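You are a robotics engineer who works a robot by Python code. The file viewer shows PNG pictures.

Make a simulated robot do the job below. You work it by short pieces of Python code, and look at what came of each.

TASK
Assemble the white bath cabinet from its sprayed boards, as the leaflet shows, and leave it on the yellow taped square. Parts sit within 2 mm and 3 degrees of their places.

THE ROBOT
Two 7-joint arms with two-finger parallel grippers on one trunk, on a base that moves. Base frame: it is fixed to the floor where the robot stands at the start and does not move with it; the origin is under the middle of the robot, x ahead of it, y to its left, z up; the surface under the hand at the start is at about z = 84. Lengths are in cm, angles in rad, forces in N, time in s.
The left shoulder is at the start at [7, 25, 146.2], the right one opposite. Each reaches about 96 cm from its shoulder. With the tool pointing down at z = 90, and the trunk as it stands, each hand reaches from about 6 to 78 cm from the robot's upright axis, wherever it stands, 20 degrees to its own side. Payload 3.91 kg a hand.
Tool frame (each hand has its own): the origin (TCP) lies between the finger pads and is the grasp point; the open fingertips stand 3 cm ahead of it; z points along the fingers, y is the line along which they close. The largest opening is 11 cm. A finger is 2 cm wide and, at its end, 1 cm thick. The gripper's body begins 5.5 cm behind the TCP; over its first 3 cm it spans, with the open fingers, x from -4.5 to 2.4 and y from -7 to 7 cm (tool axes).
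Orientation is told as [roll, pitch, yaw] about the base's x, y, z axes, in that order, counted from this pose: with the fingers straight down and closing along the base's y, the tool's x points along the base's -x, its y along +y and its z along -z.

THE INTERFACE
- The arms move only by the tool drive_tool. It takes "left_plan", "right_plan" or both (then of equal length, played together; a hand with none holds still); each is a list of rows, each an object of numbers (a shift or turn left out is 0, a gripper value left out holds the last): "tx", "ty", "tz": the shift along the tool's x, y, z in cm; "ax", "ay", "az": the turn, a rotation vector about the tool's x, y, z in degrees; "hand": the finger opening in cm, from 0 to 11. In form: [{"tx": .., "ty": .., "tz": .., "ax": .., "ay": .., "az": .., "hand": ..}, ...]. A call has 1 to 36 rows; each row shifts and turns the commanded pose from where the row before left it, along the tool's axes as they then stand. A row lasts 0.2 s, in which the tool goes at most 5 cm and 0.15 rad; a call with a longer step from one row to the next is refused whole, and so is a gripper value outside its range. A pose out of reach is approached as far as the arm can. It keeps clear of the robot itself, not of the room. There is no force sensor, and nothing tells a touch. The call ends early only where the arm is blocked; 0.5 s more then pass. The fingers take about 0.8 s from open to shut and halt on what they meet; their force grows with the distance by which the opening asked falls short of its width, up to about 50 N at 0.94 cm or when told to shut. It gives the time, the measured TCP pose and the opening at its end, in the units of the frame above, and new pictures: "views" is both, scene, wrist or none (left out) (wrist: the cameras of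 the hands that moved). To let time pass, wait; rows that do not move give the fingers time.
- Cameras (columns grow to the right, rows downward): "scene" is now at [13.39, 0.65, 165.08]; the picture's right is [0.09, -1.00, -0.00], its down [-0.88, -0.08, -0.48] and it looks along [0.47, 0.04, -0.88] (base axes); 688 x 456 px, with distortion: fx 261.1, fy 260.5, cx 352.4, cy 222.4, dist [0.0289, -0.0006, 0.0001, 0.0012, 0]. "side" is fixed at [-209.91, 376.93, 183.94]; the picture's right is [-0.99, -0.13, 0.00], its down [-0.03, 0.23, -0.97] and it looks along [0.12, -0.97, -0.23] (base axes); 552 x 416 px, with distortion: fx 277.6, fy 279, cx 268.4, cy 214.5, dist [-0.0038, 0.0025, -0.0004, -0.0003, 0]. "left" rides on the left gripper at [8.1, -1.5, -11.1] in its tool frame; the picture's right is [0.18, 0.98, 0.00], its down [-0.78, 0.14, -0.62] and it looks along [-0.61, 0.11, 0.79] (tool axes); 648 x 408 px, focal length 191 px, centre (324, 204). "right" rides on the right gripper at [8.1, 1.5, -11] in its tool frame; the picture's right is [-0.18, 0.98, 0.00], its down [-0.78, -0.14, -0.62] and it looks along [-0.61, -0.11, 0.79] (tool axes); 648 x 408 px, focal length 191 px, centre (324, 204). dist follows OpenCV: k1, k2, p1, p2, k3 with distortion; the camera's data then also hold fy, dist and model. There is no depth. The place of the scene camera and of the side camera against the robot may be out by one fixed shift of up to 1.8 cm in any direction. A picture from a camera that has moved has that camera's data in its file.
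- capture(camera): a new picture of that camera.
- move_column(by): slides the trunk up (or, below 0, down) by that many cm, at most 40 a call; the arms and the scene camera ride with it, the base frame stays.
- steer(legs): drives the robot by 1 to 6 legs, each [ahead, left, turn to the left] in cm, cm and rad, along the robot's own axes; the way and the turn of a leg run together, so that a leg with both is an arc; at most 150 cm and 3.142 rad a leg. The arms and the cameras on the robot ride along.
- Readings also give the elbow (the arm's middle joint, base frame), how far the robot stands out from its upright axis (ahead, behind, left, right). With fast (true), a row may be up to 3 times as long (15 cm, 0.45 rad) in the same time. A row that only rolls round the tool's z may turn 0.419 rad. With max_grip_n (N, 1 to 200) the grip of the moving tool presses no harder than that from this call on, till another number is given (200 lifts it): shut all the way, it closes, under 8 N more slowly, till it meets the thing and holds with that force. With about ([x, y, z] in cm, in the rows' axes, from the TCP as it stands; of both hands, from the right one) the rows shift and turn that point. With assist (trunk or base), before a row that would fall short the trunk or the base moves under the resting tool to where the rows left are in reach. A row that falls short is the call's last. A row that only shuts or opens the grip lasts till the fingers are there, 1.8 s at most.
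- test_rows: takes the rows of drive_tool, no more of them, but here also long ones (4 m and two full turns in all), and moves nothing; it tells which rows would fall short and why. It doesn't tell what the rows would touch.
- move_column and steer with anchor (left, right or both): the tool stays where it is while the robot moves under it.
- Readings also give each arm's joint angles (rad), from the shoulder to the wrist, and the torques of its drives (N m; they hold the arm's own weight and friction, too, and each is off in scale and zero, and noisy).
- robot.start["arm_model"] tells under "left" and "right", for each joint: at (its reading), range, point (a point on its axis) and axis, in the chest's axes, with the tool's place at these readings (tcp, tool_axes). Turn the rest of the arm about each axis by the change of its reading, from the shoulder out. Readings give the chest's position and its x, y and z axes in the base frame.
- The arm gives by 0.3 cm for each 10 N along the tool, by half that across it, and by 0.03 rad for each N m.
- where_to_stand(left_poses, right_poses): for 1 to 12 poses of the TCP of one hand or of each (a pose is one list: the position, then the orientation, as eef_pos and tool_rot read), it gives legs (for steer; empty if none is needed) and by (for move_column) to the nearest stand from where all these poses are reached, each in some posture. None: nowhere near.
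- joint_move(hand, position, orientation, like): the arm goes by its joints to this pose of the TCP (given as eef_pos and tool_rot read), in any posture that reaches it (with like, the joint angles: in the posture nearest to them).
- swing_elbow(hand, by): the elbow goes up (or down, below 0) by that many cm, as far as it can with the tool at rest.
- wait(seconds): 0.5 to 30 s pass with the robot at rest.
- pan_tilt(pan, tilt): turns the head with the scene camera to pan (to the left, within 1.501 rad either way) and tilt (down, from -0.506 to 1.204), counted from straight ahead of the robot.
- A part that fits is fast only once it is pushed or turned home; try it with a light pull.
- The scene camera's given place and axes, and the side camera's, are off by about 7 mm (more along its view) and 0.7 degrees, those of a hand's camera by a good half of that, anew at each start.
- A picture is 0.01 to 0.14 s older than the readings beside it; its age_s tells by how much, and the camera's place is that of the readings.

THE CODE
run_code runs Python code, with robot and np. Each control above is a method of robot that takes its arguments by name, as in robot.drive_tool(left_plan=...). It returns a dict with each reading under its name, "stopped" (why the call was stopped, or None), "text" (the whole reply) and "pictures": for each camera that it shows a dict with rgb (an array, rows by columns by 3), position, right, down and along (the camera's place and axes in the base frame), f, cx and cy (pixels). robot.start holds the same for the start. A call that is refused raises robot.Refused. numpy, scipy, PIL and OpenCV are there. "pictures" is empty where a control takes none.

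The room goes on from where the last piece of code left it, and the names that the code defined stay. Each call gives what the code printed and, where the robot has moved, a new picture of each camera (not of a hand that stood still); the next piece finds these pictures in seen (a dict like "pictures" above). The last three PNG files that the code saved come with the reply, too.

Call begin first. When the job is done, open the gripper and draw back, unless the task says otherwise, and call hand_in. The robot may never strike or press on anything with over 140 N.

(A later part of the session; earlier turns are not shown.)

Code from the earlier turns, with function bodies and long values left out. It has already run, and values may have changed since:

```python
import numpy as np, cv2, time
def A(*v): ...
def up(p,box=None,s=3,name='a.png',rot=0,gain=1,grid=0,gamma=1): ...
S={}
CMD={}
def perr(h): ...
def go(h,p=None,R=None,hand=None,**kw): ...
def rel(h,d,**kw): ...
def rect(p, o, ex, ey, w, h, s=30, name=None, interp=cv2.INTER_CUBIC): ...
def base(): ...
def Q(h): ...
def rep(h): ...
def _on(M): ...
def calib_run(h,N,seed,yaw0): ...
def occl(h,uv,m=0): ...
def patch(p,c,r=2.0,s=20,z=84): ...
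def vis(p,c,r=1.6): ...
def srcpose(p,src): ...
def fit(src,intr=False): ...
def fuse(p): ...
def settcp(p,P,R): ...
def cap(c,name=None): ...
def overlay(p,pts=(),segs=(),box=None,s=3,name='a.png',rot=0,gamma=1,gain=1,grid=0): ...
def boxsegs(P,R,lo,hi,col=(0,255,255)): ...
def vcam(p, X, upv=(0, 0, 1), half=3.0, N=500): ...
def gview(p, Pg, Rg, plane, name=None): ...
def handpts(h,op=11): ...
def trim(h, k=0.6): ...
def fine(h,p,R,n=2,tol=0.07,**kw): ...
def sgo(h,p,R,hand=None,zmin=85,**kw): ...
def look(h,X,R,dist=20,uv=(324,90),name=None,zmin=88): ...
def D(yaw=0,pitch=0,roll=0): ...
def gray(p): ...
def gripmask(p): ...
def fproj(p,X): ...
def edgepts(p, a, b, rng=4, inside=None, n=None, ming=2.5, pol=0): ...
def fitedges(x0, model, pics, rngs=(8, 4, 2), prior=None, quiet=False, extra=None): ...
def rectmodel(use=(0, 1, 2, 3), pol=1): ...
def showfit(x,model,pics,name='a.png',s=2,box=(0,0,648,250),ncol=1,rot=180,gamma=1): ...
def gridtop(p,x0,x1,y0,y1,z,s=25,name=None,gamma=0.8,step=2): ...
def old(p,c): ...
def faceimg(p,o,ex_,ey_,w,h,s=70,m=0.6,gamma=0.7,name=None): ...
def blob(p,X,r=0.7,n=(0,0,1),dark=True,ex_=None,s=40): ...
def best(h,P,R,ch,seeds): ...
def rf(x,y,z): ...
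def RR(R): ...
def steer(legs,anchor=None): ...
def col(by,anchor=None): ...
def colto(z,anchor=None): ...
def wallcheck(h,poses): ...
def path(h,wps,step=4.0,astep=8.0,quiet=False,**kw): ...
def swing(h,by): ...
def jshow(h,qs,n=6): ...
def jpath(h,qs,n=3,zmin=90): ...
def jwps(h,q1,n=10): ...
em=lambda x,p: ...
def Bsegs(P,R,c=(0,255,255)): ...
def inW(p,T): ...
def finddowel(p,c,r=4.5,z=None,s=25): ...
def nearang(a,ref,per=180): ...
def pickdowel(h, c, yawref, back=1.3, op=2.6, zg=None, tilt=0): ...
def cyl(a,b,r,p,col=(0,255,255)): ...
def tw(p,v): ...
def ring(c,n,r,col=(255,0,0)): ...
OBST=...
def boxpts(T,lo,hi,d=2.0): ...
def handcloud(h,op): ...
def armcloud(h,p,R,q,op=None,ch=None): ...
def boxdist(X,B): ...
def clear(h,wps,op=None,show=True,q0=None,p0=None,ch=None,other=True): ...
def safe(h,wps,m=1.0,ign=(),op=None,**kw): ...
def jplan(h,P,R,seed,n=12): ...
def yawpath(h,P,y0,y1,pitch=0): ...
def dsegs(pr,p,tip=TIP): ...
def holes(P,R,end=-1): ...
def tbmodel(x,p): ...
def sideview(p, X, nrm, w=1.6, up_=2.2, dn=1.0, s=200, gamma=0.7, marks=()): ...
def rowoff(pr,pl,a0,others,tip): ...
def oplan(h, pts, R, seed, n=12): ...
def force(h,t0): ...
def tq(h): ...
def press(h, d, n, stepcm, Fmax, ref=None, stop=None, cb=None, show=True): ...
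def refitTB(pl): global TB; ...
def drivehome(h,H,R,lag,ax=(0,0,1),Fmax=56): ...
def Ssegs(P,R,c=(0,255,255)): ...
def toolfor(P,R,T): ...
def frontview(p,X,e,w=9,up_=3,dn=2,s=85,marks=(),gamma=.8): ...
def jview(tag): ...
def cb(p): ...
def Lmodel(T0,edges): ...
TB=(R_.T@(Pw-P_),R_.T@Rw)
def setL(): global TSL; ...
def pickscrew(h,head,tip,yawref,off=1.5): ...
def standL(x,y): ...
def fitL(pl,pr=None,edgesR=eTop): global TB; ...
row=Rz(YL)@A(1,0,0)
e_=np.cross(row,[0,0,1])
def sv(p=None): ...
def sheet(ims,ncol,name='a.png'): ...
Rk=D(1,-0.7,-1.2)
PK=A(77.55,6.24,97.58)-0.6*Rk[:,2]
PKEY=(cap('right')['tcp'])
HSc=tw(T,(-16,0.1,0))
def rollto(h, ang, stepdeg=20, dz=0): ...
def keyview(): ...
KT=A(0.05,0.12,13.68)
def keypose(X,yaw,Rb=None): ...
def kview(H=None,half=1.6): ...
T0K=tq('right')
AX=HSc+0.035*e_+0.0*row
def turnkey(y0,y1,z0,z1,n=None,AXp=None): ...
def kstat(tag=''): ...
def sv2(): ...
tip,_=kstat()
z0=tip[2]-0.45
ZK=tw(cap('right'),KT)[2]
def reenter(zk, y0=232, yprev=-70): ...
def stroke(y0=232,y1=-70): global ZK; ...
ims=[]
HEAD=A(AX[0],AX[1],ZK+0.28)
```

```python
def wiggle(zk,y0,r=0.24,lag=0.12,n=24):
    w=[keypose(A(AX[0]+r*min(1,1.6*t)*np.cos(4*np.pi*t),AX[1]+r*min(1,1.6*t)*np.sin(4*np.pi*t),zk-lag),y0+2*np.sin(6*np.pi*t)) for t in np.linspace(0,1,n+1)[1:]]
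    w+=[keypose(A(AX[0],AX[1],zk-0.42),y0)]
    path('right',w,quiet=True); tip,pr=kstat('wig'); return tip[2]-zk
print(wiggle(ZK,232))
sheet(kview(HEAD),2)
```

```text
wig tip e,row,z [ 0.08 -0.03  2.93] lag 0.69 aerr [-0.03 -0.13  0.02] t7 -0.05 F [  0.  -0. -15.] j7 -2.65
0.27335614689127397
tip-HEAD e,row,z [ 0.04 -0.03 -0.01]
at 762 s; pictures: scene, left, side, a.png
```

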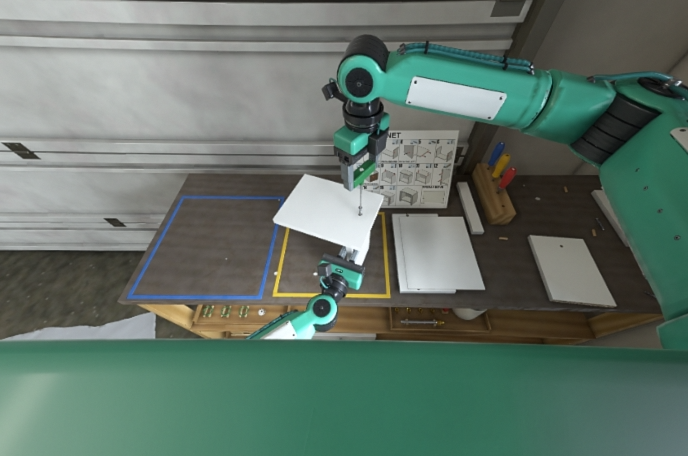

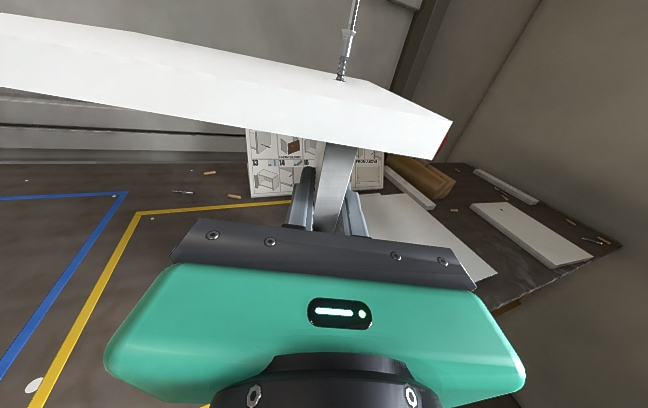

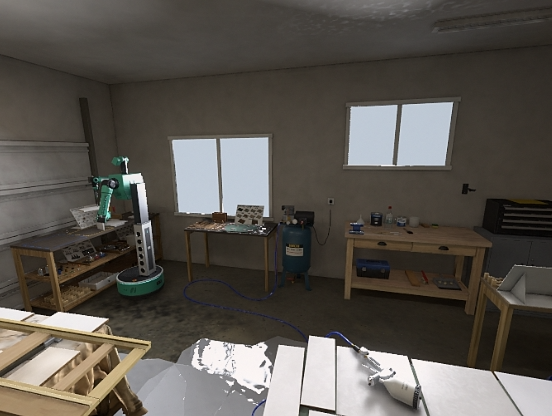

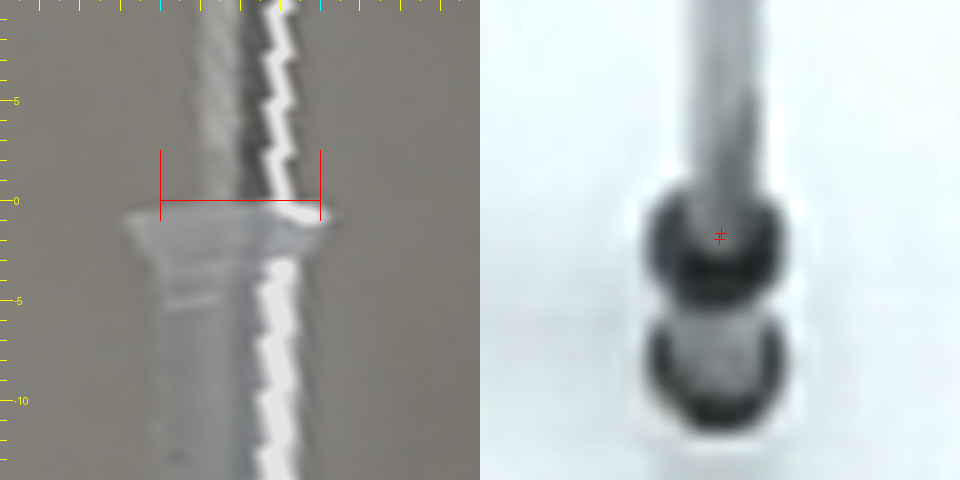

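```python
from scipy.ndimage import gaussian_filter1d as g1
PLREF=cap('left')['tcp']; HSR=tw(inW(PLREF,TB),(-16,0.1,0))
def lprof(pl,z0,z1,w=0.9,s=100):
    a=rect(pl,HSR-w*e_+A(0,0,z1),e_,A(0,0,-1),2*w,z1-z0,s).astype(float).mean(2).mean(0)
    return (np.arange(len(a))+.5)/s-w,a
def outer(x,a,thr=7):
    n=14; bg=np.linspace(np.median(a[:n]),np.median(a[-n:]),len(a)); d=np.abs(g1(a,1.5)-bg); out=[]
    for sl in(slice(None),slice(None,None,-1)):
        dd=d[sl]; xx=x[sl]; i=np.argmax(dd>thr); pk=dd[i:i+12].max(); j=i-4+np.argmax(dd[i-4:]>max(thr*.7,min(pk,45)/2)); out.append(xx[j])
    return (out[0]+out[1])/2,out[1]-out[0]
def rprof(pr,X,h0,h1,half=1.2,N=240):
    v=vcam(pr,X,half=half,N=N); a=v['rgb'].astype(float).mean(2); s=N/2/half
    p=a[int(N/2-h1*s):int(N/2-h0*s)].mean(0); x=(np.arange(N)+.5)/s-half
    bg=np.linspace(np.median(p[:20]),np.median(p[-20:]),N); d=np.clip(bg-p,0,None); m=np.clip(d/(0.5*d.max())-0.5,0,1)
    i=np.nonzero(m>0.1)[0]; lo=np.interp(0.5,m[i[0]-3:i[0]+8].cumsum()*0+np.maximum.accumulate(m[i[0]-3:i[0]+8]),x[i[0]-3:i[0]+8]); mm=m[::-1]; j=np.nonzero(mm>0.1)[0]
    hi=np.interp(0.5,np.maximum.accumulate(mm[j[0]-3:j[0]+8]),x[::-1][j[0]-3:j[0]+8])
    return (lo+hi)/2,hi-lo,v['right']
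AXE=None
def koff(zk,show=False):
    global AXE
    pl=cap('left'); settcp(pl,*PLREF); pr=cap('right'); tip=tw(pr,KT); ht=zk+0.27-HSc[2]; zt=tip[2]-HSc[2]
    z0=max(zt+0.15,ht+0.2,0.8); kc,kw=outer(*lprof(pl,z0,z0+0.35))
    if ht>1.3: sc_,sw=outer(*lprof(pl,ht-0.75,ht-0.35)); AXE=sc_
    else: sc_,sw=AXE,0
    H=A(AX[0],AX[1],zk+0.27)
    hc,hw,u=rprof(pr,H,-0.2,0.1); tc,tw_,_=rprof(pr,H,0.75,1.15)
    d=np.linalg.solve(np.array([e_[:2],u[:2]]),[kc-sc_,tc-hc])
    print('  key %.3f(w%.2f) screw %.3f(w%.2f) | key %.3f(w%.2f) head %.3f(w%.2f) -> off'%(kc,kw,sc_,sw,tc,tw_,hc,hw),np.round(d,3),'tipz %.2f'%(zt-ht))
    if show: koff.ims=[sideview(pl,HSR+A(0,0,ht),row,w=1.2,up_=1.0,dn=1.4,s=130),overlay(vcam(pr,H,half=1.6,N=312),s=1,name=None,gamma=1.2)]
    return A(d[0],d[1],0),zt-ht
go('right',*keypose(A(AX[0],AX[1],ZK+0.55),232),step=0.4,quiet=True)
ims=[]
for i in range(3):
    d,gz=koff(ZK,True); ims+=koff.ims
    if np.linalg.norm(d)<0.03: break
    rel('right',-d*0.9,quiet=True)
sheet(ims,6)
```

```text
key 0.255(w0.44) screw 0.030(w0.71) | key -0.036(w0.44) head -0.078(w0.87) -> off [-0.24 -0.15] tipz 0.29
  key 0.050(w0.43) screw 0.030(w0.71) | key -0.007(w0.45) head 0.011(w0.89) -> off [ 0.   -0.02] tipz 0.29
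at 763 s; pictures: scene, right, side, a.png
```

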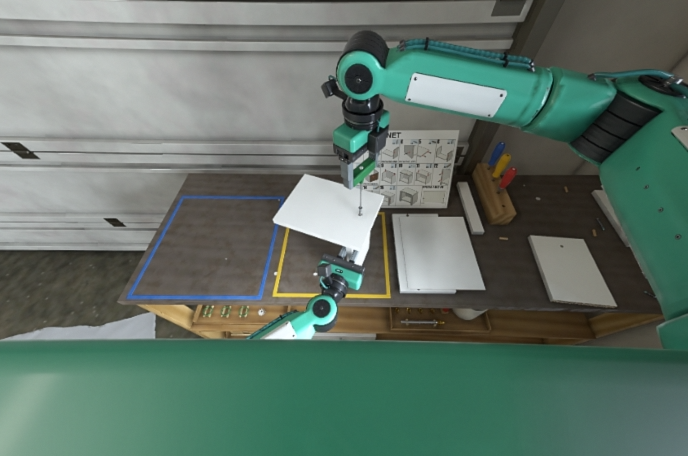

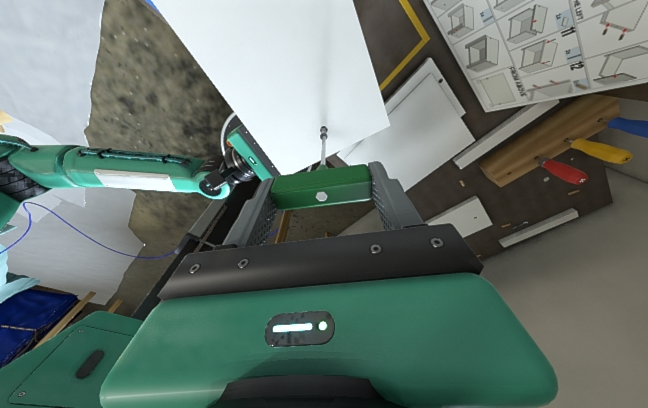

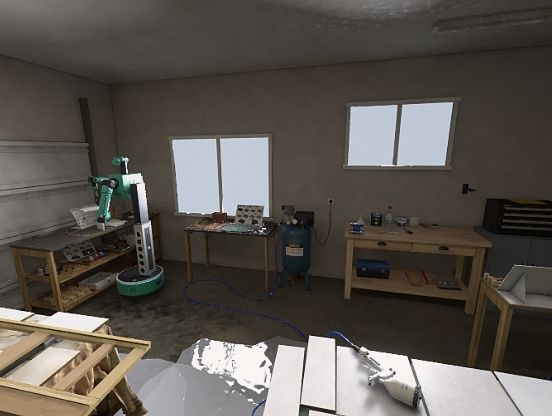

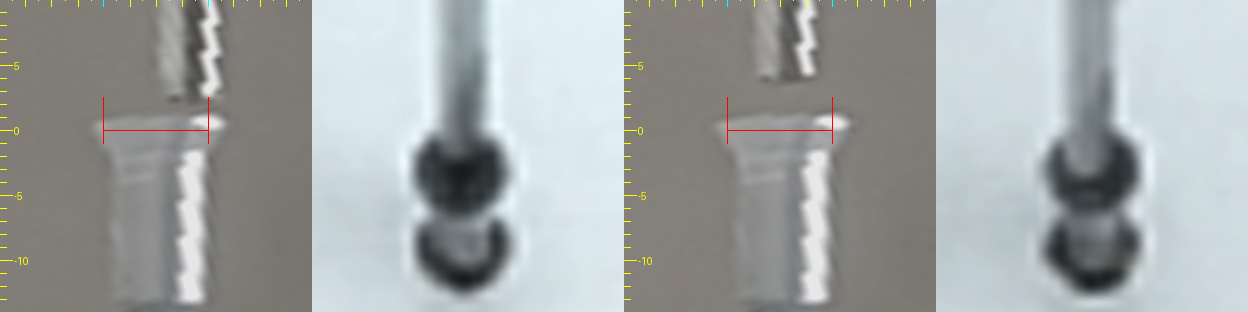

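```python
ENT=A(0,0,0)
def enter(zk,show=False):
    # from a hover: centre by the pictures, then go down
    global ENT
    for att in range(3):
        for i in range(4):
            d,gz=koff(zk,show)
            if np.linalg.norm(d)<0.04 and gz<0.26: break
            if np.linalg.norm(d)>0.6: raise RuntimeError('odd offset')
            rel('right',-d*0.8+A(0,0,-max(0,gz-0.15) if gz>0.2 else 0),quiet=True)
        c=tw(CMD['right'],KT); rel('right',(0,0,zk-0.42-c[2]),step=0.25,quiet=True)
        tip,pr=kstat('in ')
        if tip[2]-zk<0.14:
            ENT=A(c[0]-AX[0],c[1]-AX[1],0); return True
        rel('right',(0,0,1.3),step=0.5,quiet=True); rel('right',(0,0,-0.3),quiet=True)
    return False
def reset(zk,y0=232,yprev=-70):
    go('right',*keypose(A(AX[0],AX[1],zk-0.1),yprev+2),quiet=True)
    go('right',*keypose(A(AX[0],AX[1],zk+1.0),yprev+2),step=0.5,quiet=True)
    rollto('right',-(y0-yprev-2))
    go('right',*keypose(A(AX[0],AX[1],zk+0.6)+ENT,y0),quiet=True)
ims=[]
if enter(ZK):
    print('sank',stroke()); ims.append(sv2())
    for k in range(2):
        reset(ZK)
        if not enter(ZK): break
        print('sank',stroke()); ims.append(sv2())
ims.append(sv2()); sheet(ims,4)
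```

```text
key 0.050(w0.43) screw 0.030(w0.71) | key -0.008(w0.46) head 0.011(w0.89) -> off [ 0.   -0.02] tipz 0.29
  key 0.060(w0.45) screw 0.030(w0.71) | key -0.122(w0.45) head -0.096(w0.90) -> off [ 0.   -0.03] tipz 0.20
in  tip e,row,z [-0.11  0.18  2.59] lag 0.35 aerr [-0.08 -0.01 -0.03] t7 0.02 F [  2.  -1. -11.] j7 -2.66
end tip e,row,z [-0.   -0.01  2.42] lag 0.44 aerr [0.18 0.01 0.64] t7 0.38 F [ -2.  -3. -12.] j7 2.60
sank 0.23407566252573986
  key 0.065(w0.44) screw 0.030(w0.71) | key -0.028(w0.45) head 0.036(w0.89) -> off [ 0.04 -0.05] tipz 0.18
  key 0.035(w0.44) screw 0.025(w0.70) | key 0.026(w0.43) head 0.052(w0.91) -> off [ 0.02 -0.02] tipz 0.24
in  tip e,row,z [-0.15  0.11  2.38] lag 0.38 aerr [-0.14  0.11 -0.15] t7 0.01 F [  1.   1. -11.] j7 -2.65
end tip e,row,z [0.01 0.03 2.21] lag 0.46 aerr [ 0.07 -0.34  1.04] t7 0.39 F [ -1.  -3. -13.] j7 2.60
sank 0.20860628322040498
  key 0.075(w0.44) screw 0.030(w0.71) | key -0.099(w0.44) head 0.001(w0.90) -> off [ 0.07 -0.07] tipz 0.03
  key 0.035(w0.44) screw 0.030(w0.71) | key -0.018(w0.46) head 0.026(w0.87) -> off [ 0.04 -0.02] tipz 0.03
  key 0.030(w0.43) screw 0.035(w0.70) | key 0.015(w0.45) head -0.020(w0.92) -> off [-0.03  0.02] tipz 0.07
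in  tip e,row,z [-0.1   0.08  2.09] lag 0.30 aerr [-0.27 -0.16  0.2 ] t7 0.02 F [ -3.  -2. -11.] j7 -2.65
end tip e,row,z [0.01 0.08 1.88] lag 0.34 aerr [ 0.1  -0.27  1.1 ] t7 0.51 F [ -3.  -3. -14.] j7 2.59
sank 0.3315736841532555
at 804 s; pictures: scene, right, left, side, a.png
```

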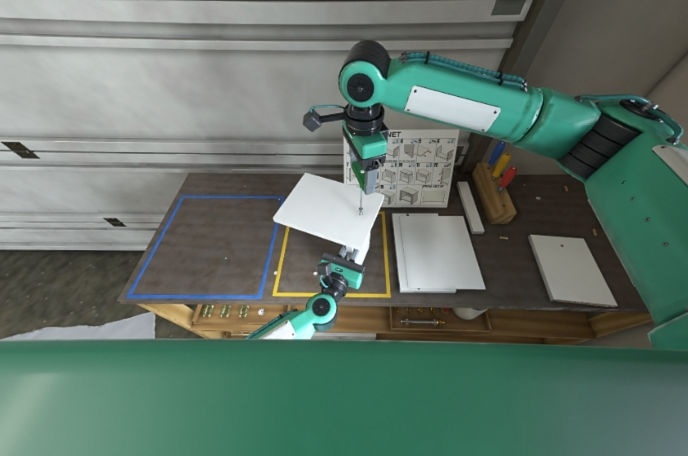

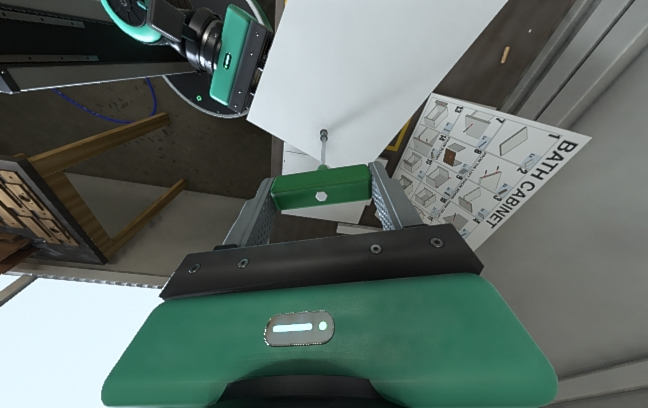

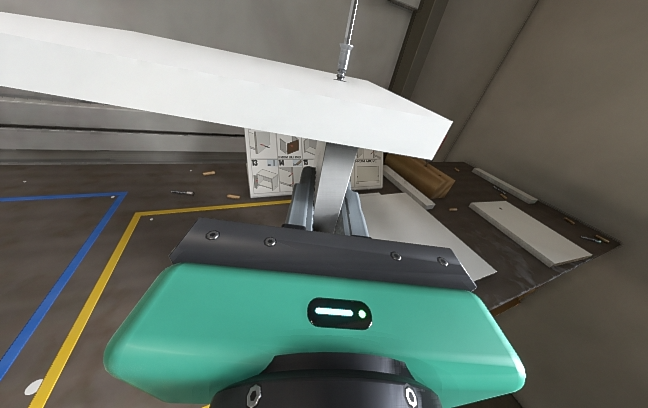

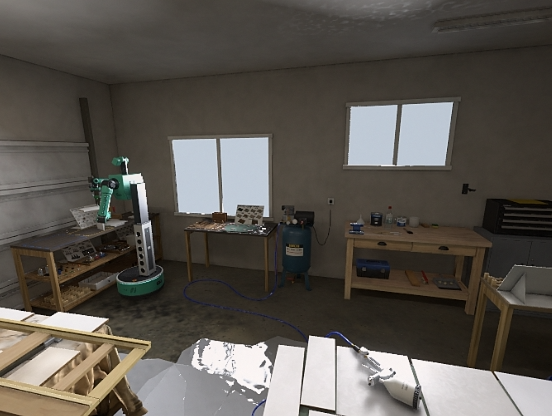

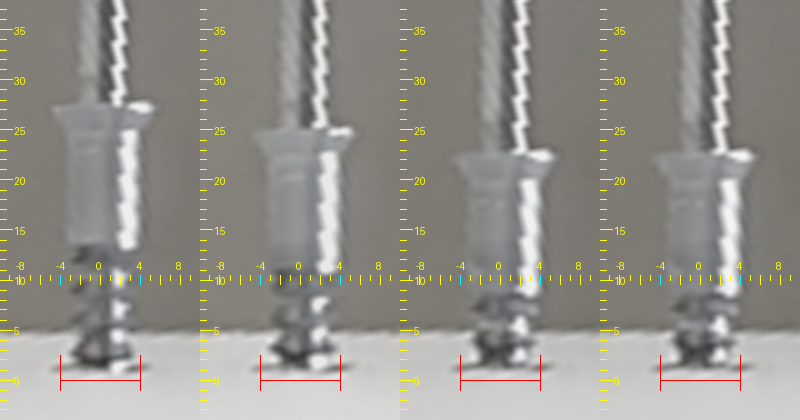

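```python
ims=[]
for k in range(5):
    reset(ZK)
    if not enter(ZK): break
    print('sank',stroke()); ims.append(sv2())
    if tq('right')[6]-T0K[6]>1.3: break
sheet(ims,5); rep('left')
```

```text
key 0.030(w0.45) screw 0.030(w0.73) | key -0.021(w0.46) head -0.026(w0.86) -> off [-0.01  0.  ] tipz -0.13
in  tip e,row,z [-0.04  0.16  1.92] lag 0.46 aerr [-0.3  -0.2  -0.09] t7 0.07 F [ -2.   1. -16.] j7 -2.65
end tip e,row,z [0.06 0.03 1.62] lag 0.41 aerr [ 0.17 -0.12  1.27] t7 0.55 F [ -4.  -4. -16.] j7 2.58
sank 0.261706457946417
  key 0.025(w0.44) screw 0.025(w0.72) | key 0.038(w0.45) head 0.028(w0.94) -> off [-0.01  0.  ] tipz -0.08
in  tip e,row,z [-0.22  0.21  1.72] lag 0.52 aerr [-0.09  0.07  0.02] t7 0.05 F [  1.   2. -19.] j7 -2.66
end tip e,row,z [-0.02  0.11  1.42] lag 0.48 aerr [ 0.27 -0.08  1.1 ] t7 0.71 F [ -3.  -0. -19.] j7 2.58
sank 0.19590892675154237
  key 0.020(w0.45) screw 0.015(w0.74) | key 0.033(w0.45) head 0.020(w0.84) -> off [-0.02  0.  ] tipz -0.18
in  tip e,row,z [-0.14  0.11  1.42] lag 0.42 aerr [-0.29  0.01  0.2 ] t7 0.09 F [ -2.  -0. -17.] j7 -2.66
end tip e,row,z [0.02 0.05 1.1 ] lag 0.35 aerr [0.36 0.01 1.44] t7 0.74 F [ -4.  -3. -20.] j7 2.57
sank 0.3210177142859294
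  key 0.025(w0.44) screw 0.025(w0.72) | key -0.065(w0.45) head -0.067(w0.88) -> off [-0.  0.] tipz -0.12
in  tip e,row,z [-0.12  0.13  1.14] lag 0.46 aerr [-0.37 -0.    0.2 ] t7 0.31 F [  1.   2. -23.] j7 -2.66
end tip e,row,z [0.01 0.12 0.86] lag 0.43 aerr [ 0.4  -0.09  1.61] t7 0.68 F [ -2.  -1. -24.] j7 2.57
sank 0.24611949610876138
  key 0.260(w0.43) screw 0.025(w0.00) | key -0.125(w0.41) head 0.006(w0.84) -> off [-0.07 -0.23] tipz 0.05
  key 0.250(w0.45) screw 0.025(w0.00) | key -0.129(w0.42) head 0.004(w0.79) -> off [-0.06 -0.22] tipz 0.00
  key 0.245(w0.44) screw 0.025(w0.00) | key -0.026(w0.42) head 0.075(w0.73) -> off [-0.08 -0.2 ] tipz 0.11
  key 0.305(w0.32) screw 0.025(w0.00) | key 0.036(w0.42) head 0.111(w0.73) -> off [-0.15 -0.24] tipz 0.08
in  tip e,row,z [-0.46  0.17  0.95] lag 0.51 aerr [-1.41  0.8   0.43] t7 0.36 F [  4.   6. -23.] j7 -2.67
end tip e,row,z [-0.04  0.12  0.62] lag 0.43 aerr [0.11 0.04 1.61] t7 0.94 F [ -2.  -4. -26.] j7 2.57
sank 0.238657345411184
left pos [ 49.54  62.38 107.29] err [-0.14  0.22  0.31] aerr [-0.27 -1.03 -0.72] open 1.58 q [ 0.02  0.39 -0.92  1.84  1.76  0.58  1.63] elb [ 10.  98. 111.]
at 879 s; pictures: scene, right, left, side, a.png
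```

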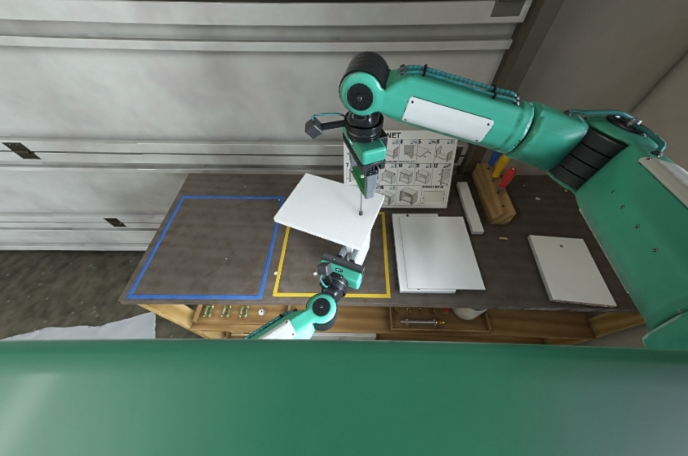

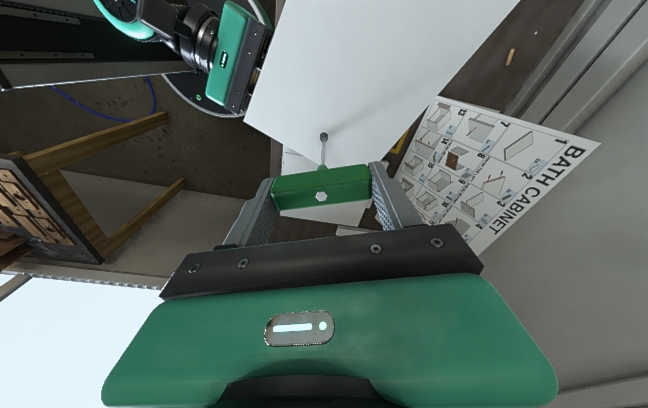

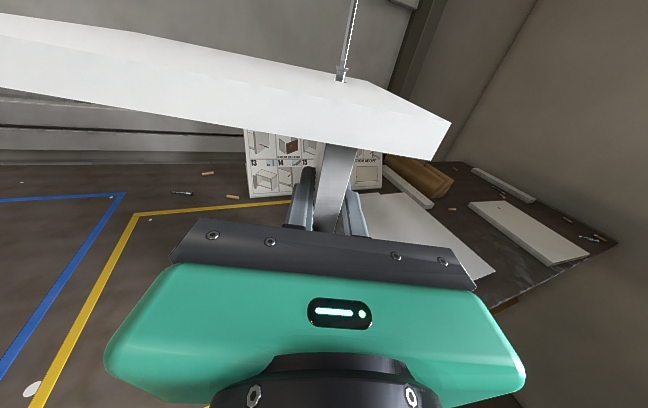

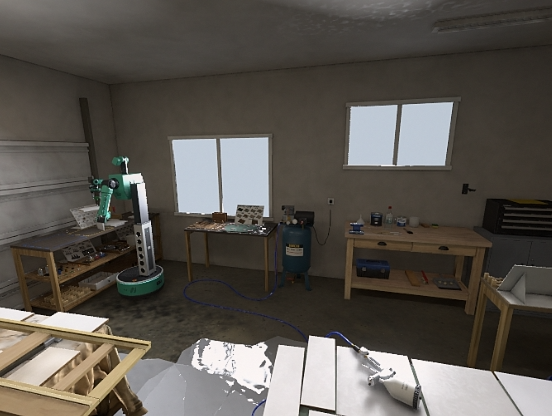

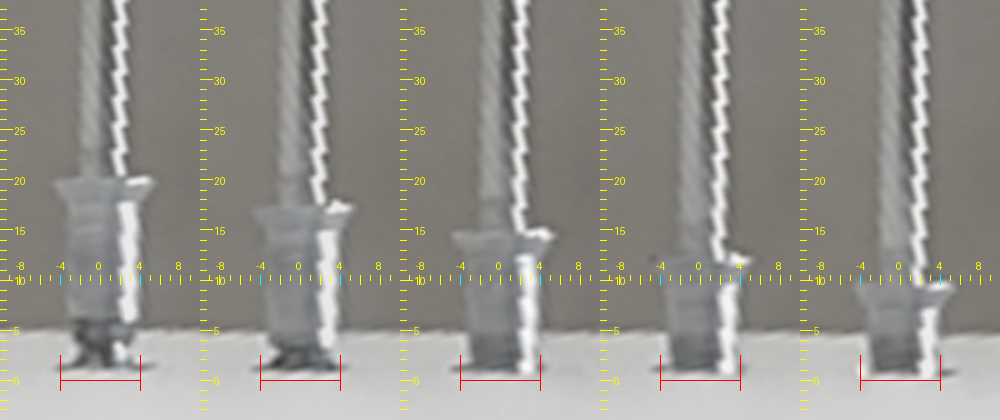

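```python
def reset(zk,y0=232,yprev=-70,lift=1.5):
    go('right',*keypose(A(AX[0],AX[1],zk+0.05),yprev+3),quiet=True)
    go('right',*keypose(A(AX[0],AX[1],zk+lift),yprev+3),step=0.5,quiet=True)
    rollto('right',-(y0-yprev-3))
    go('right',*keypose(A(AX[0],AX[1],zk+1.2),y0),quiet=True); print('  drift',perr('right')[0],perr('right')[1]); trim('right',0.8)
    go('right',*keypose(A(AX[0],AX[1],zk+0.65),y0),quiet=True)
ims=[]
for k in range(2):
    reset(ZK)
    if not enter(ZK,True): break
    ims+=koff.ims
    print('sank',stroke()); ims.append(sv2())
    if tq('right')[6]-T0K[6]>1.3: break
sheet(ims,6); rep('left')
```

```text
drift [ 0.22 -0.28 -0.72] [-0.1   0.15 -0.61]
  key 0.220(w0.45) screw 0.025(w0.00) | key -0.095(w0.45) head -0.089(w0.85) -> off [-0.16 -0.15] tipz 0.21
  key 0.060(w0.43) screw 0.025(w0.00) | key 0.013(w0.48) head -0.047(w0.89) -> off [-0.1 -0. ] tipz 0.07
  key -0.050(w0.45) screw 0.025(w0.00) | key -0.048(w0.48) head -0.102(w0.86) -> off [0.01 0.08] tipz 0.06
  key -0.060(w0.45) screw 0.025(w0.00) | key -0.016(w0.48) head -0.076(w0.88) -> off [0.01 0.09] tipz 0.03
in  tip e,row,z [-0.1   0.19  0.53] lag 0.33 aerr [ 0.01 -0.37  0.42] t7 0.18 F [ -2.  -2. -13.] j7 -2.66
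end tip e,row,z [0.03 0.12 0.4 ] lag 0.45 aerr [-0.12 -0.66  1.96] t7 0.99 F [ -2.  -1. -14.] j7 2.57
sank 0.21879376538352346
  drift [ 0.1   0.09 -0.28] [-0.22  0.1   0.2 ]
  key 0.090(w0.45) screw 0.025(w0.00) | key 0.023(w0.48) head -0.125(w0.91) -> off [-0.22  0.01] tipz 0.24
  key 0.010(w0.45) screw 0.025(w0.00) | key 0.071(w0.45) head -0.005(w0.91) -> off [-0.07  0.04] tipz 0.24
  key 0.040(w0.45) screw 0.025(w0.00) | key -0.113(w0.46) head -0.111(w0.89) -> off [-0.01 -0.01] tipz 0.22
in  tip e,row,z [-0.04  0.23  0.35] lag 0.37 aerr [ 0.36 -0.28  0.88] t7 0.49 F [  2.   0. -11.] j7 -2.67
end tip e,row,z [-0.04  0.15  0.17] lag 0.44 aerr [-0.1  -0.22  1.96] t7 1.10 F [ -1.  -1. -12.] j7 2.56
sank 0.23155938154096134
left pos [ 49.53  62.41 107.28] err [-0.14  0.25  0.3 ] aerr [-0.29 -0.97 -1.24] open 1.58 q [ 0.02  0.39 -0.92  1.85  1.77  0.57  1.62] elb [  9.  99. 111.]
at 912 s; pictures: scene, right, left, side, a.png
```

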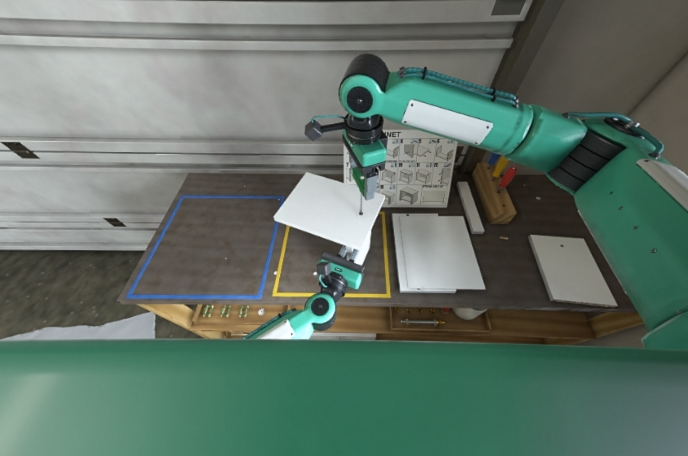

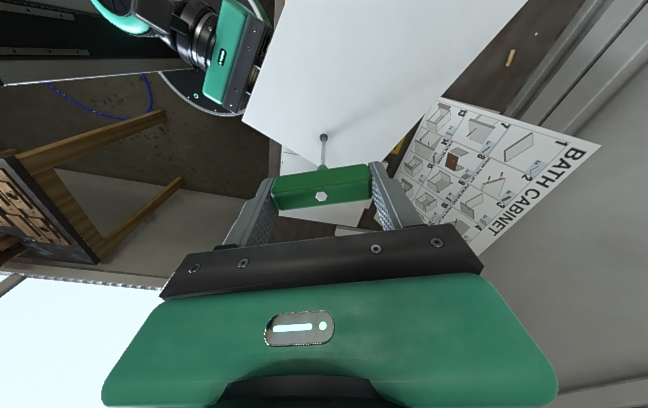

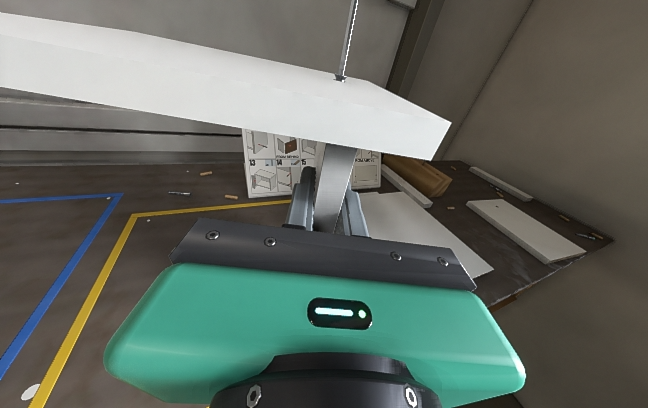

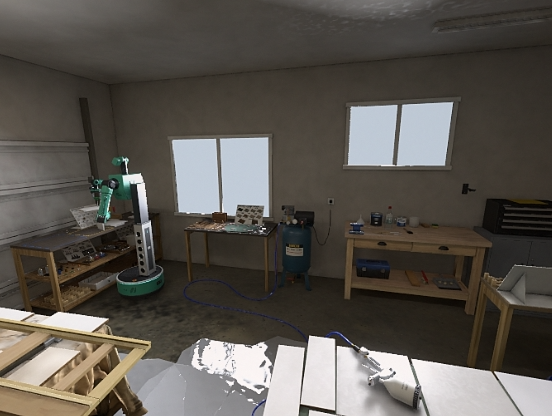

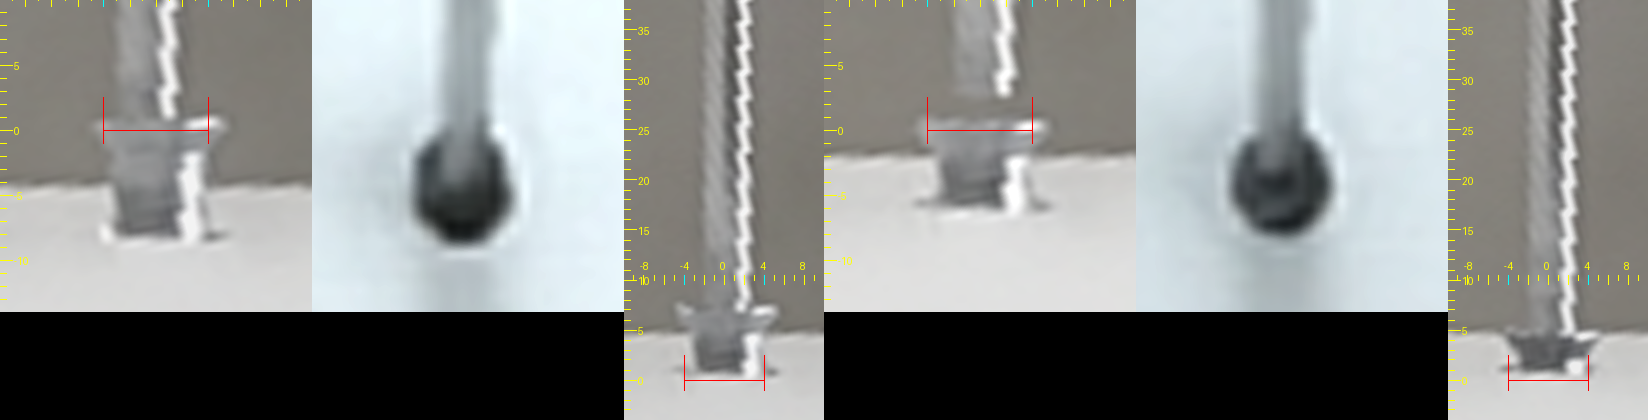

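```python
def stroke2(y0,y1,dy=60,tmax=1.9):
    global ZK
    y=y0; z=ZK
    while y>y1+0.1:
        yn=max(y1,y-dy); turnkey(y,yn,z-0.42,z-0.42-0.3*(y-yn)/360); z-=0.3*(y-yn)/360; y=yn
        tip,pr=kstat('%d'%y); print('   left aerr',perr('left')[1])
        if tq('right')[6]-T0K[6]>tmax: break
    ZK=tip[2]; return y
def sv3():
    pl=cap('left'); settcp(pl,*PLREF); return sideview(pl,HSR,row,w=1.2,up_=0.9,dn=.5,s=160)
ims=[sv3()]
reset(ZK,233)
if enter(ZK,True):
    YK=stroke2(233,-70); ims.append(sv3())
sheet(ims,3)
```

```text
drift [ 0.03 -0.13 -0.07] [ 0.38 -0.07 -0.29]
  key 0.240(w0.45) screw 0.025(w0.00) | key 0.032(w0.46) head 0.015(w0.91) -> off [-0.2  -0.16] tipz 0.39
  key 0.105(w0.44) screw 0.025(w0.00) | key -0.091(w0.44) head -0.061(w0.92) -> off [-0.04 -0.07] tipz 0.15
  key 0.095(w0.44) screw 0.025(w0.00) | key -0.082(w0.41) head -0.062(w0.91) -> off [-0.04 -0.06] tipz 0.15
  key -0.070(w0.45) screw 0.025(w0.00) | key 0.009(w0.48) head -0.062(w0.87) -> off [0.  0.1] tipz 0.10
in  tip e,row,z [-0.09  0.21  0.13] lag 0.38 aerr [-0.41  0.02  0.63] t7 0.31 F [-0.  0. -9.] j7 -2.69
173 tip e,row,z [ 0.09  0.14 -0.04] lag 0.26 aerr [-0.57 -0.46  2.17] t7 0.85 F [  1.   0. -10.] j7 -1.66
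   left aerr [-0.37 -1.03 -1.24]
113 tip e,row,z [ 0.13  0.11 -0.05] lag 0.31 aerr [-0.74 -0.46  2.19] t7 1.11 F [-1. -1. -9.] j7 -0.62
   left aerr [-0.4  -0.98 -1.12]
53 tip e,row,z [0.08 0.11 0.02] lag 0.42 aerr [-0.33  0.23  2.43] t7 1.07 F [ 0. -2. -7.] j7 0.41
   left aerr [-0.41 -0.99 -1.24]
-7 tip e,row,z [ 0.09  0.1  -0.08] lag 0.37 aerr [-0.19 -0.21  2.5 ] t7 1.11 F [  1.  -0. -13.] j7 1.45
   left aerr [-0.4  -0.98 -1.35]
-67 tip e,row,z [ 0.06  0.19 -0.11] lag 0.39 aerr [-0.2  -0.4   2.11] t7 1.02 F [  0.   1. -14.] j7 2.51
   left aerr [-0.32 -0.99 -1.41]
-70 tip e,row,z [-0.02  0.11 -0.11] lag 0.40 aerr [-0.43 -0.47  2.3 ] t7 1.09 F [ -2.  -3. -13.] j7 2.56
   left aerr [-0.39 -0.98 -1.41]
at 932 s; pictures: scene, left, side, a.png
```

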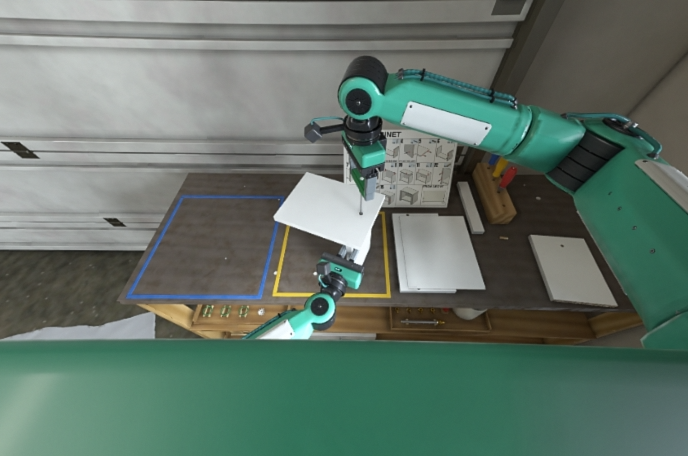

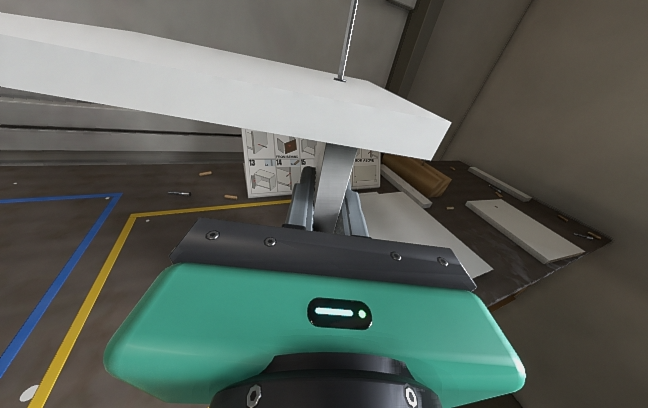

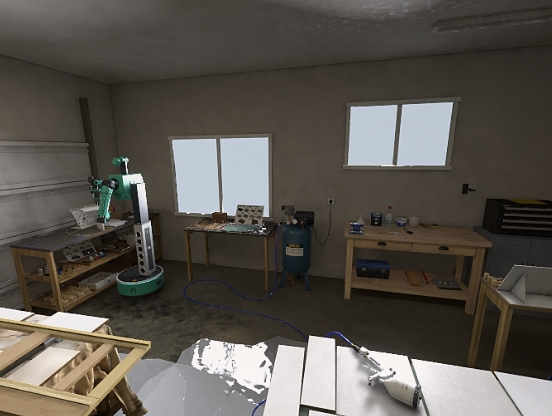

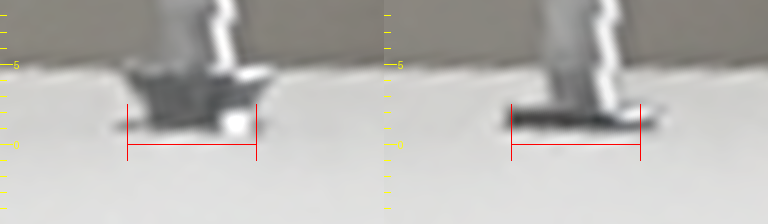

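```python
reset(ZK,233)
if enter(ZK,True):
    YK=stroke2(233,233-160,dy=20,tmax=1.7); ims.append(sv3())
sheet(ims,3)
```

```text
drift [ 0.05  0.11 -0.12] [-0.16 -0.02  0.23]
  key 0.300(w0.45) screw 0.025(w0.00) | key -0.025(w0.45) head -0.128(w0.94) -> off [-0.34 -0.17] tipz 0.32
  key 0.120(w0.45) screw 0.025(w0.00) | key -0.168(w0.43) head -0.084(w0.94) -> off [ 0.01 -0.1 ] tipz 0.15
  key 0.115(w0.46) screw 0.025(w0.00) | key -0.156(w0.44) head -0.084(w0.95) -> off [-0.  -0.1] tipz 0.16
  key -0.060(w0.45) screw 0.025(w0.00) | key -0.109(w0.46) head -0.107(w0.95) -> off [0.07 0.06] tipz -0.03
in  tip e,row,z [-0.11  0.3  -0.09] lag 0.44 aerr [-0.42 -0.47  0.8 ] t7 0.50 F [  1.   1. -11.] j7 -2.68
213 tip e,row,z [ 0.02  0.17 -0.1 ] lag 0.45 aerr [-0.2  -0.62  1.83] t7 1.15 F [  0.   1. -12.] j7 -2.35
   left aerr [-0.34 -1.01 -1.24]
193 tip e,row,z [ 0.12  0.12 -0.18] lag 0.38 aerr [-0.22 -0.53  2.12] t7 1.11 F [  1.  -1. -11.] j7 -2.01
   left aerr [-0.22 -1.06 -1.35]
173 tip e,row,z [ 0.08  0.16 -0.19] lag 0.39 aerr [ 0.   -0.52  2.35] t7 1.17 F [  2.  -0. -12.] j7 -1.67
   left aerr [-0.27 -0.95 -1.3 ]
153 tip e,row,z [ 0.08  0.18 -0.19] lag 0.40 aerr [-0.28 -0.44  2.35] t7 1.18 F [ -1.  -2. -11.] j7 -1.32
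   left aerr [-0.4  -0.91 -1.64]
133 tip e,row,z [ 0.11  0.1  -0.21] lag 0.40 aerr [-0.33 -0.64  2.18] t7 1.19 F [ -2.  -3. -13.] j7 -0.96
   left aerr [-0.31 -1.06 -1.58]
113 tip e,row,z [ 0.12  0.14 -0.31] lag 0.32 aerr [-0.22 -0.35  2.02] t7 1.18 F [ -0.  -1. -13.] j7 -0.62
   left aerr [-0.33 -1.   -1.58]
93 tip e,row,z [ 0.15  0.12 -0.29] lag 0.36 aerr [-0.4  -0.83  2.08] t7 1.14 F [  0.  -0. -16.] j7 -0.27
   left aerr [-0.39 -0.97 -1.52]
73 tip e,row,z [ 0.06  0.14 -0.28] lag 0.38 aerr [-0.18 -0.43  2.48] t7 1.44 F [ -0.  -1. -13.] j7 0.07
   left aerr [-0.33 -1.   -1.64]
at 950 s; pictures: scene, right, left, side, a.png
```

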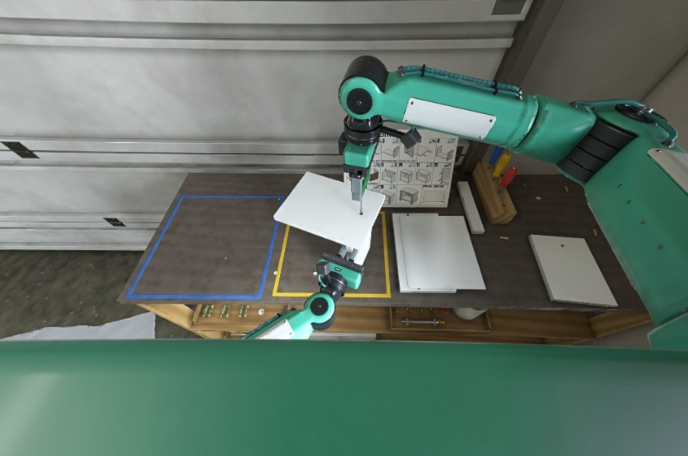

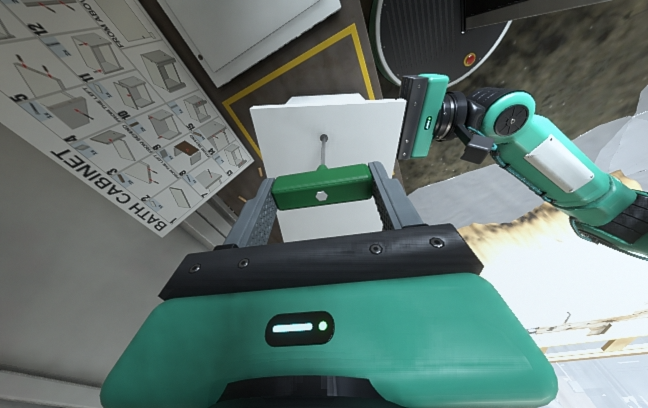

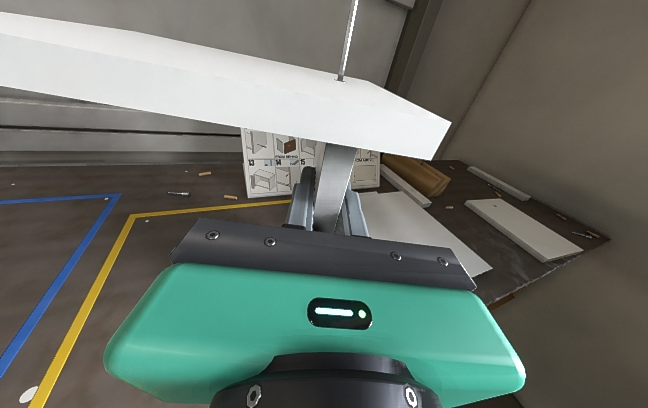

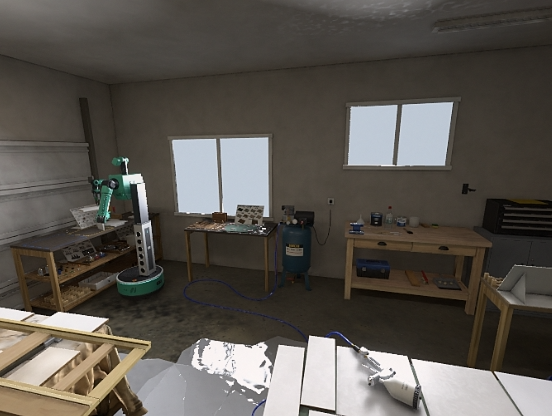

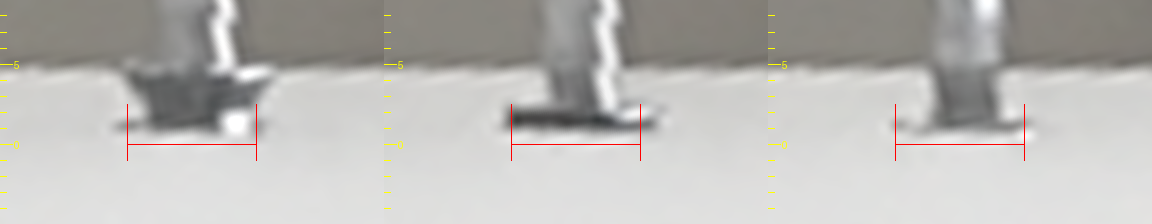

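```python
YK=stroke2(73,73-36,dy=6,tmax=1.95); sheet([sv3()],1)
```

```text
67 tip e,row,z [ 0.13  0.03 -0.28] lag 0.43 aerr [-0.07 -0.65  3.21] t7 1.71 F [  2.  -1. -13.] j7 0.16
   left aerr [-0.29 -1.04 -1.87]
61 tip e,row,z [ 0.25  0.09 -0.25] lag 0.46 aerr [-0.19 -0.74  3.77] t7 2.03 F [  3.   1. -17.] j7 0.26
   left aerr [-0.3  -0.97 -2.38]
at 951 s; pictures: scene, right, left, side, a.png
```

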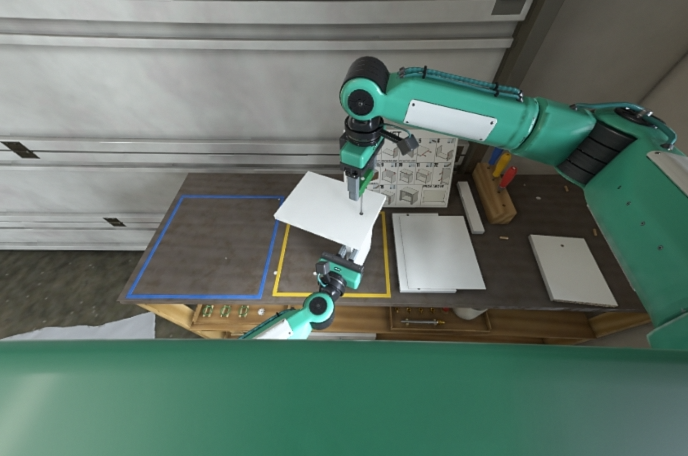

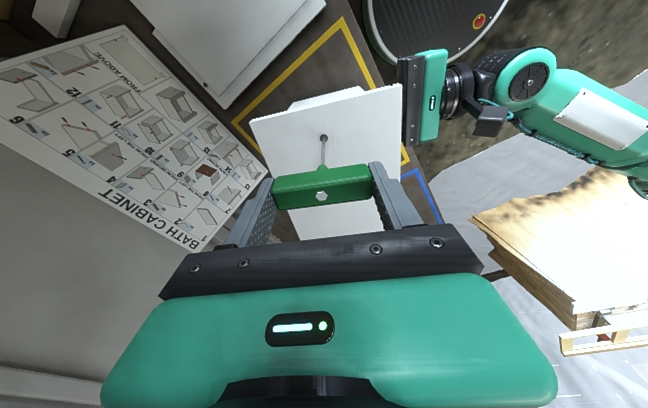

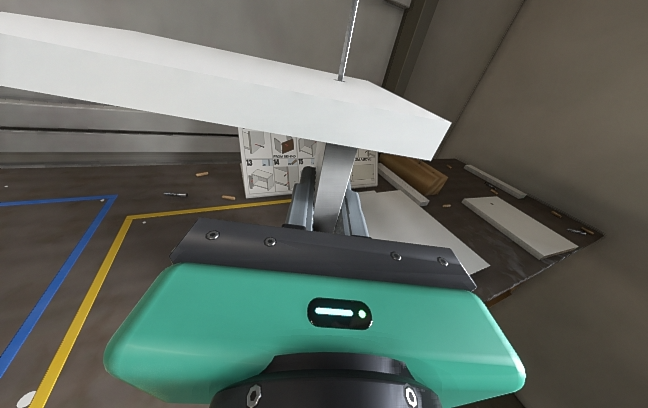

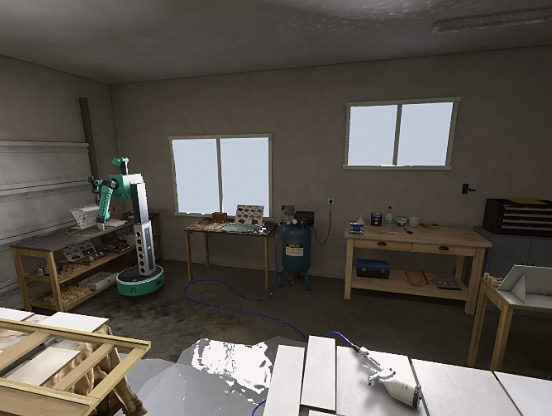

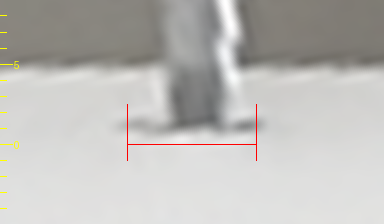

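```python
go('right',*keypose(A(AX[0],AX[1],ZK+0.0),YK+6),quiet=True)
go('right',*keypose(A(AX[0],AX[1],ZK+3),YK+6),step=0.6,quiet=True); trim('right',0.9)
pr=cap('right'); pl=cap('left')
i1=overlay(vcam(pr,HSc,half=2.5,N=500),s=1,name=None)
print(OBST['stack'],OBST['topback'],PKEY,PK,Rk)
Pk0=CMD['right'][0]
safe('right',[(Pk0+A(0,0,3),D(YK)),(A(60,30,131),D(30)),(A(66,20,128),D(1))],m=2,step=4)
print(base(),S['chest position'])
sheet([i1,up(pl,s=1.3,name=None)],2)
```

```text
(array([ 55.13, -10.79,  84.  ]), array([[ 1.  ,  0.08,  0.  ],
       [-0.08,  1.  , -0.  ],
       [-0.  ,  0.  ,  1.  ]]), array([-12.3,  -9. ,   0. ]), array([12.3 ,  9.  ,  1.65])) (array([0., 0., 0.]), array([[1., 0., 0.],
       [0., 1., 0.],
       [0., 0., 1.]]), array([45.5, 19.3, 84. ]), array([78. , 47.2, 86. ])) (array([77.5 ,  6.26, 98.32]), array([[-1.  , -0.02,  0.01],
       [-0.02,  1.  , -0.02],
       [-0.01, -0.02, -1.  ]])) [77.54  6.25 98.18] [[-1.   -0.02  0.01]
 [-0.02  1.   -0.02]
 [-0.01 -0.02 -1.  ]]
right pos [ 66.08  19.86 127.92] err [ 0.08 -0.14 -0.08] aerr [-0.11 -0.06 -0.  ] open 7.48 q [ 1.42  0.95 -1.36  1.47  1.47 -1.65  0.49] elb [ 32.   4. 145.]
[ 0.41 59.77  0.02] [9.09, 59.04, 148.04]
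at 957 s; pictures: scene, right, side, a.png
```

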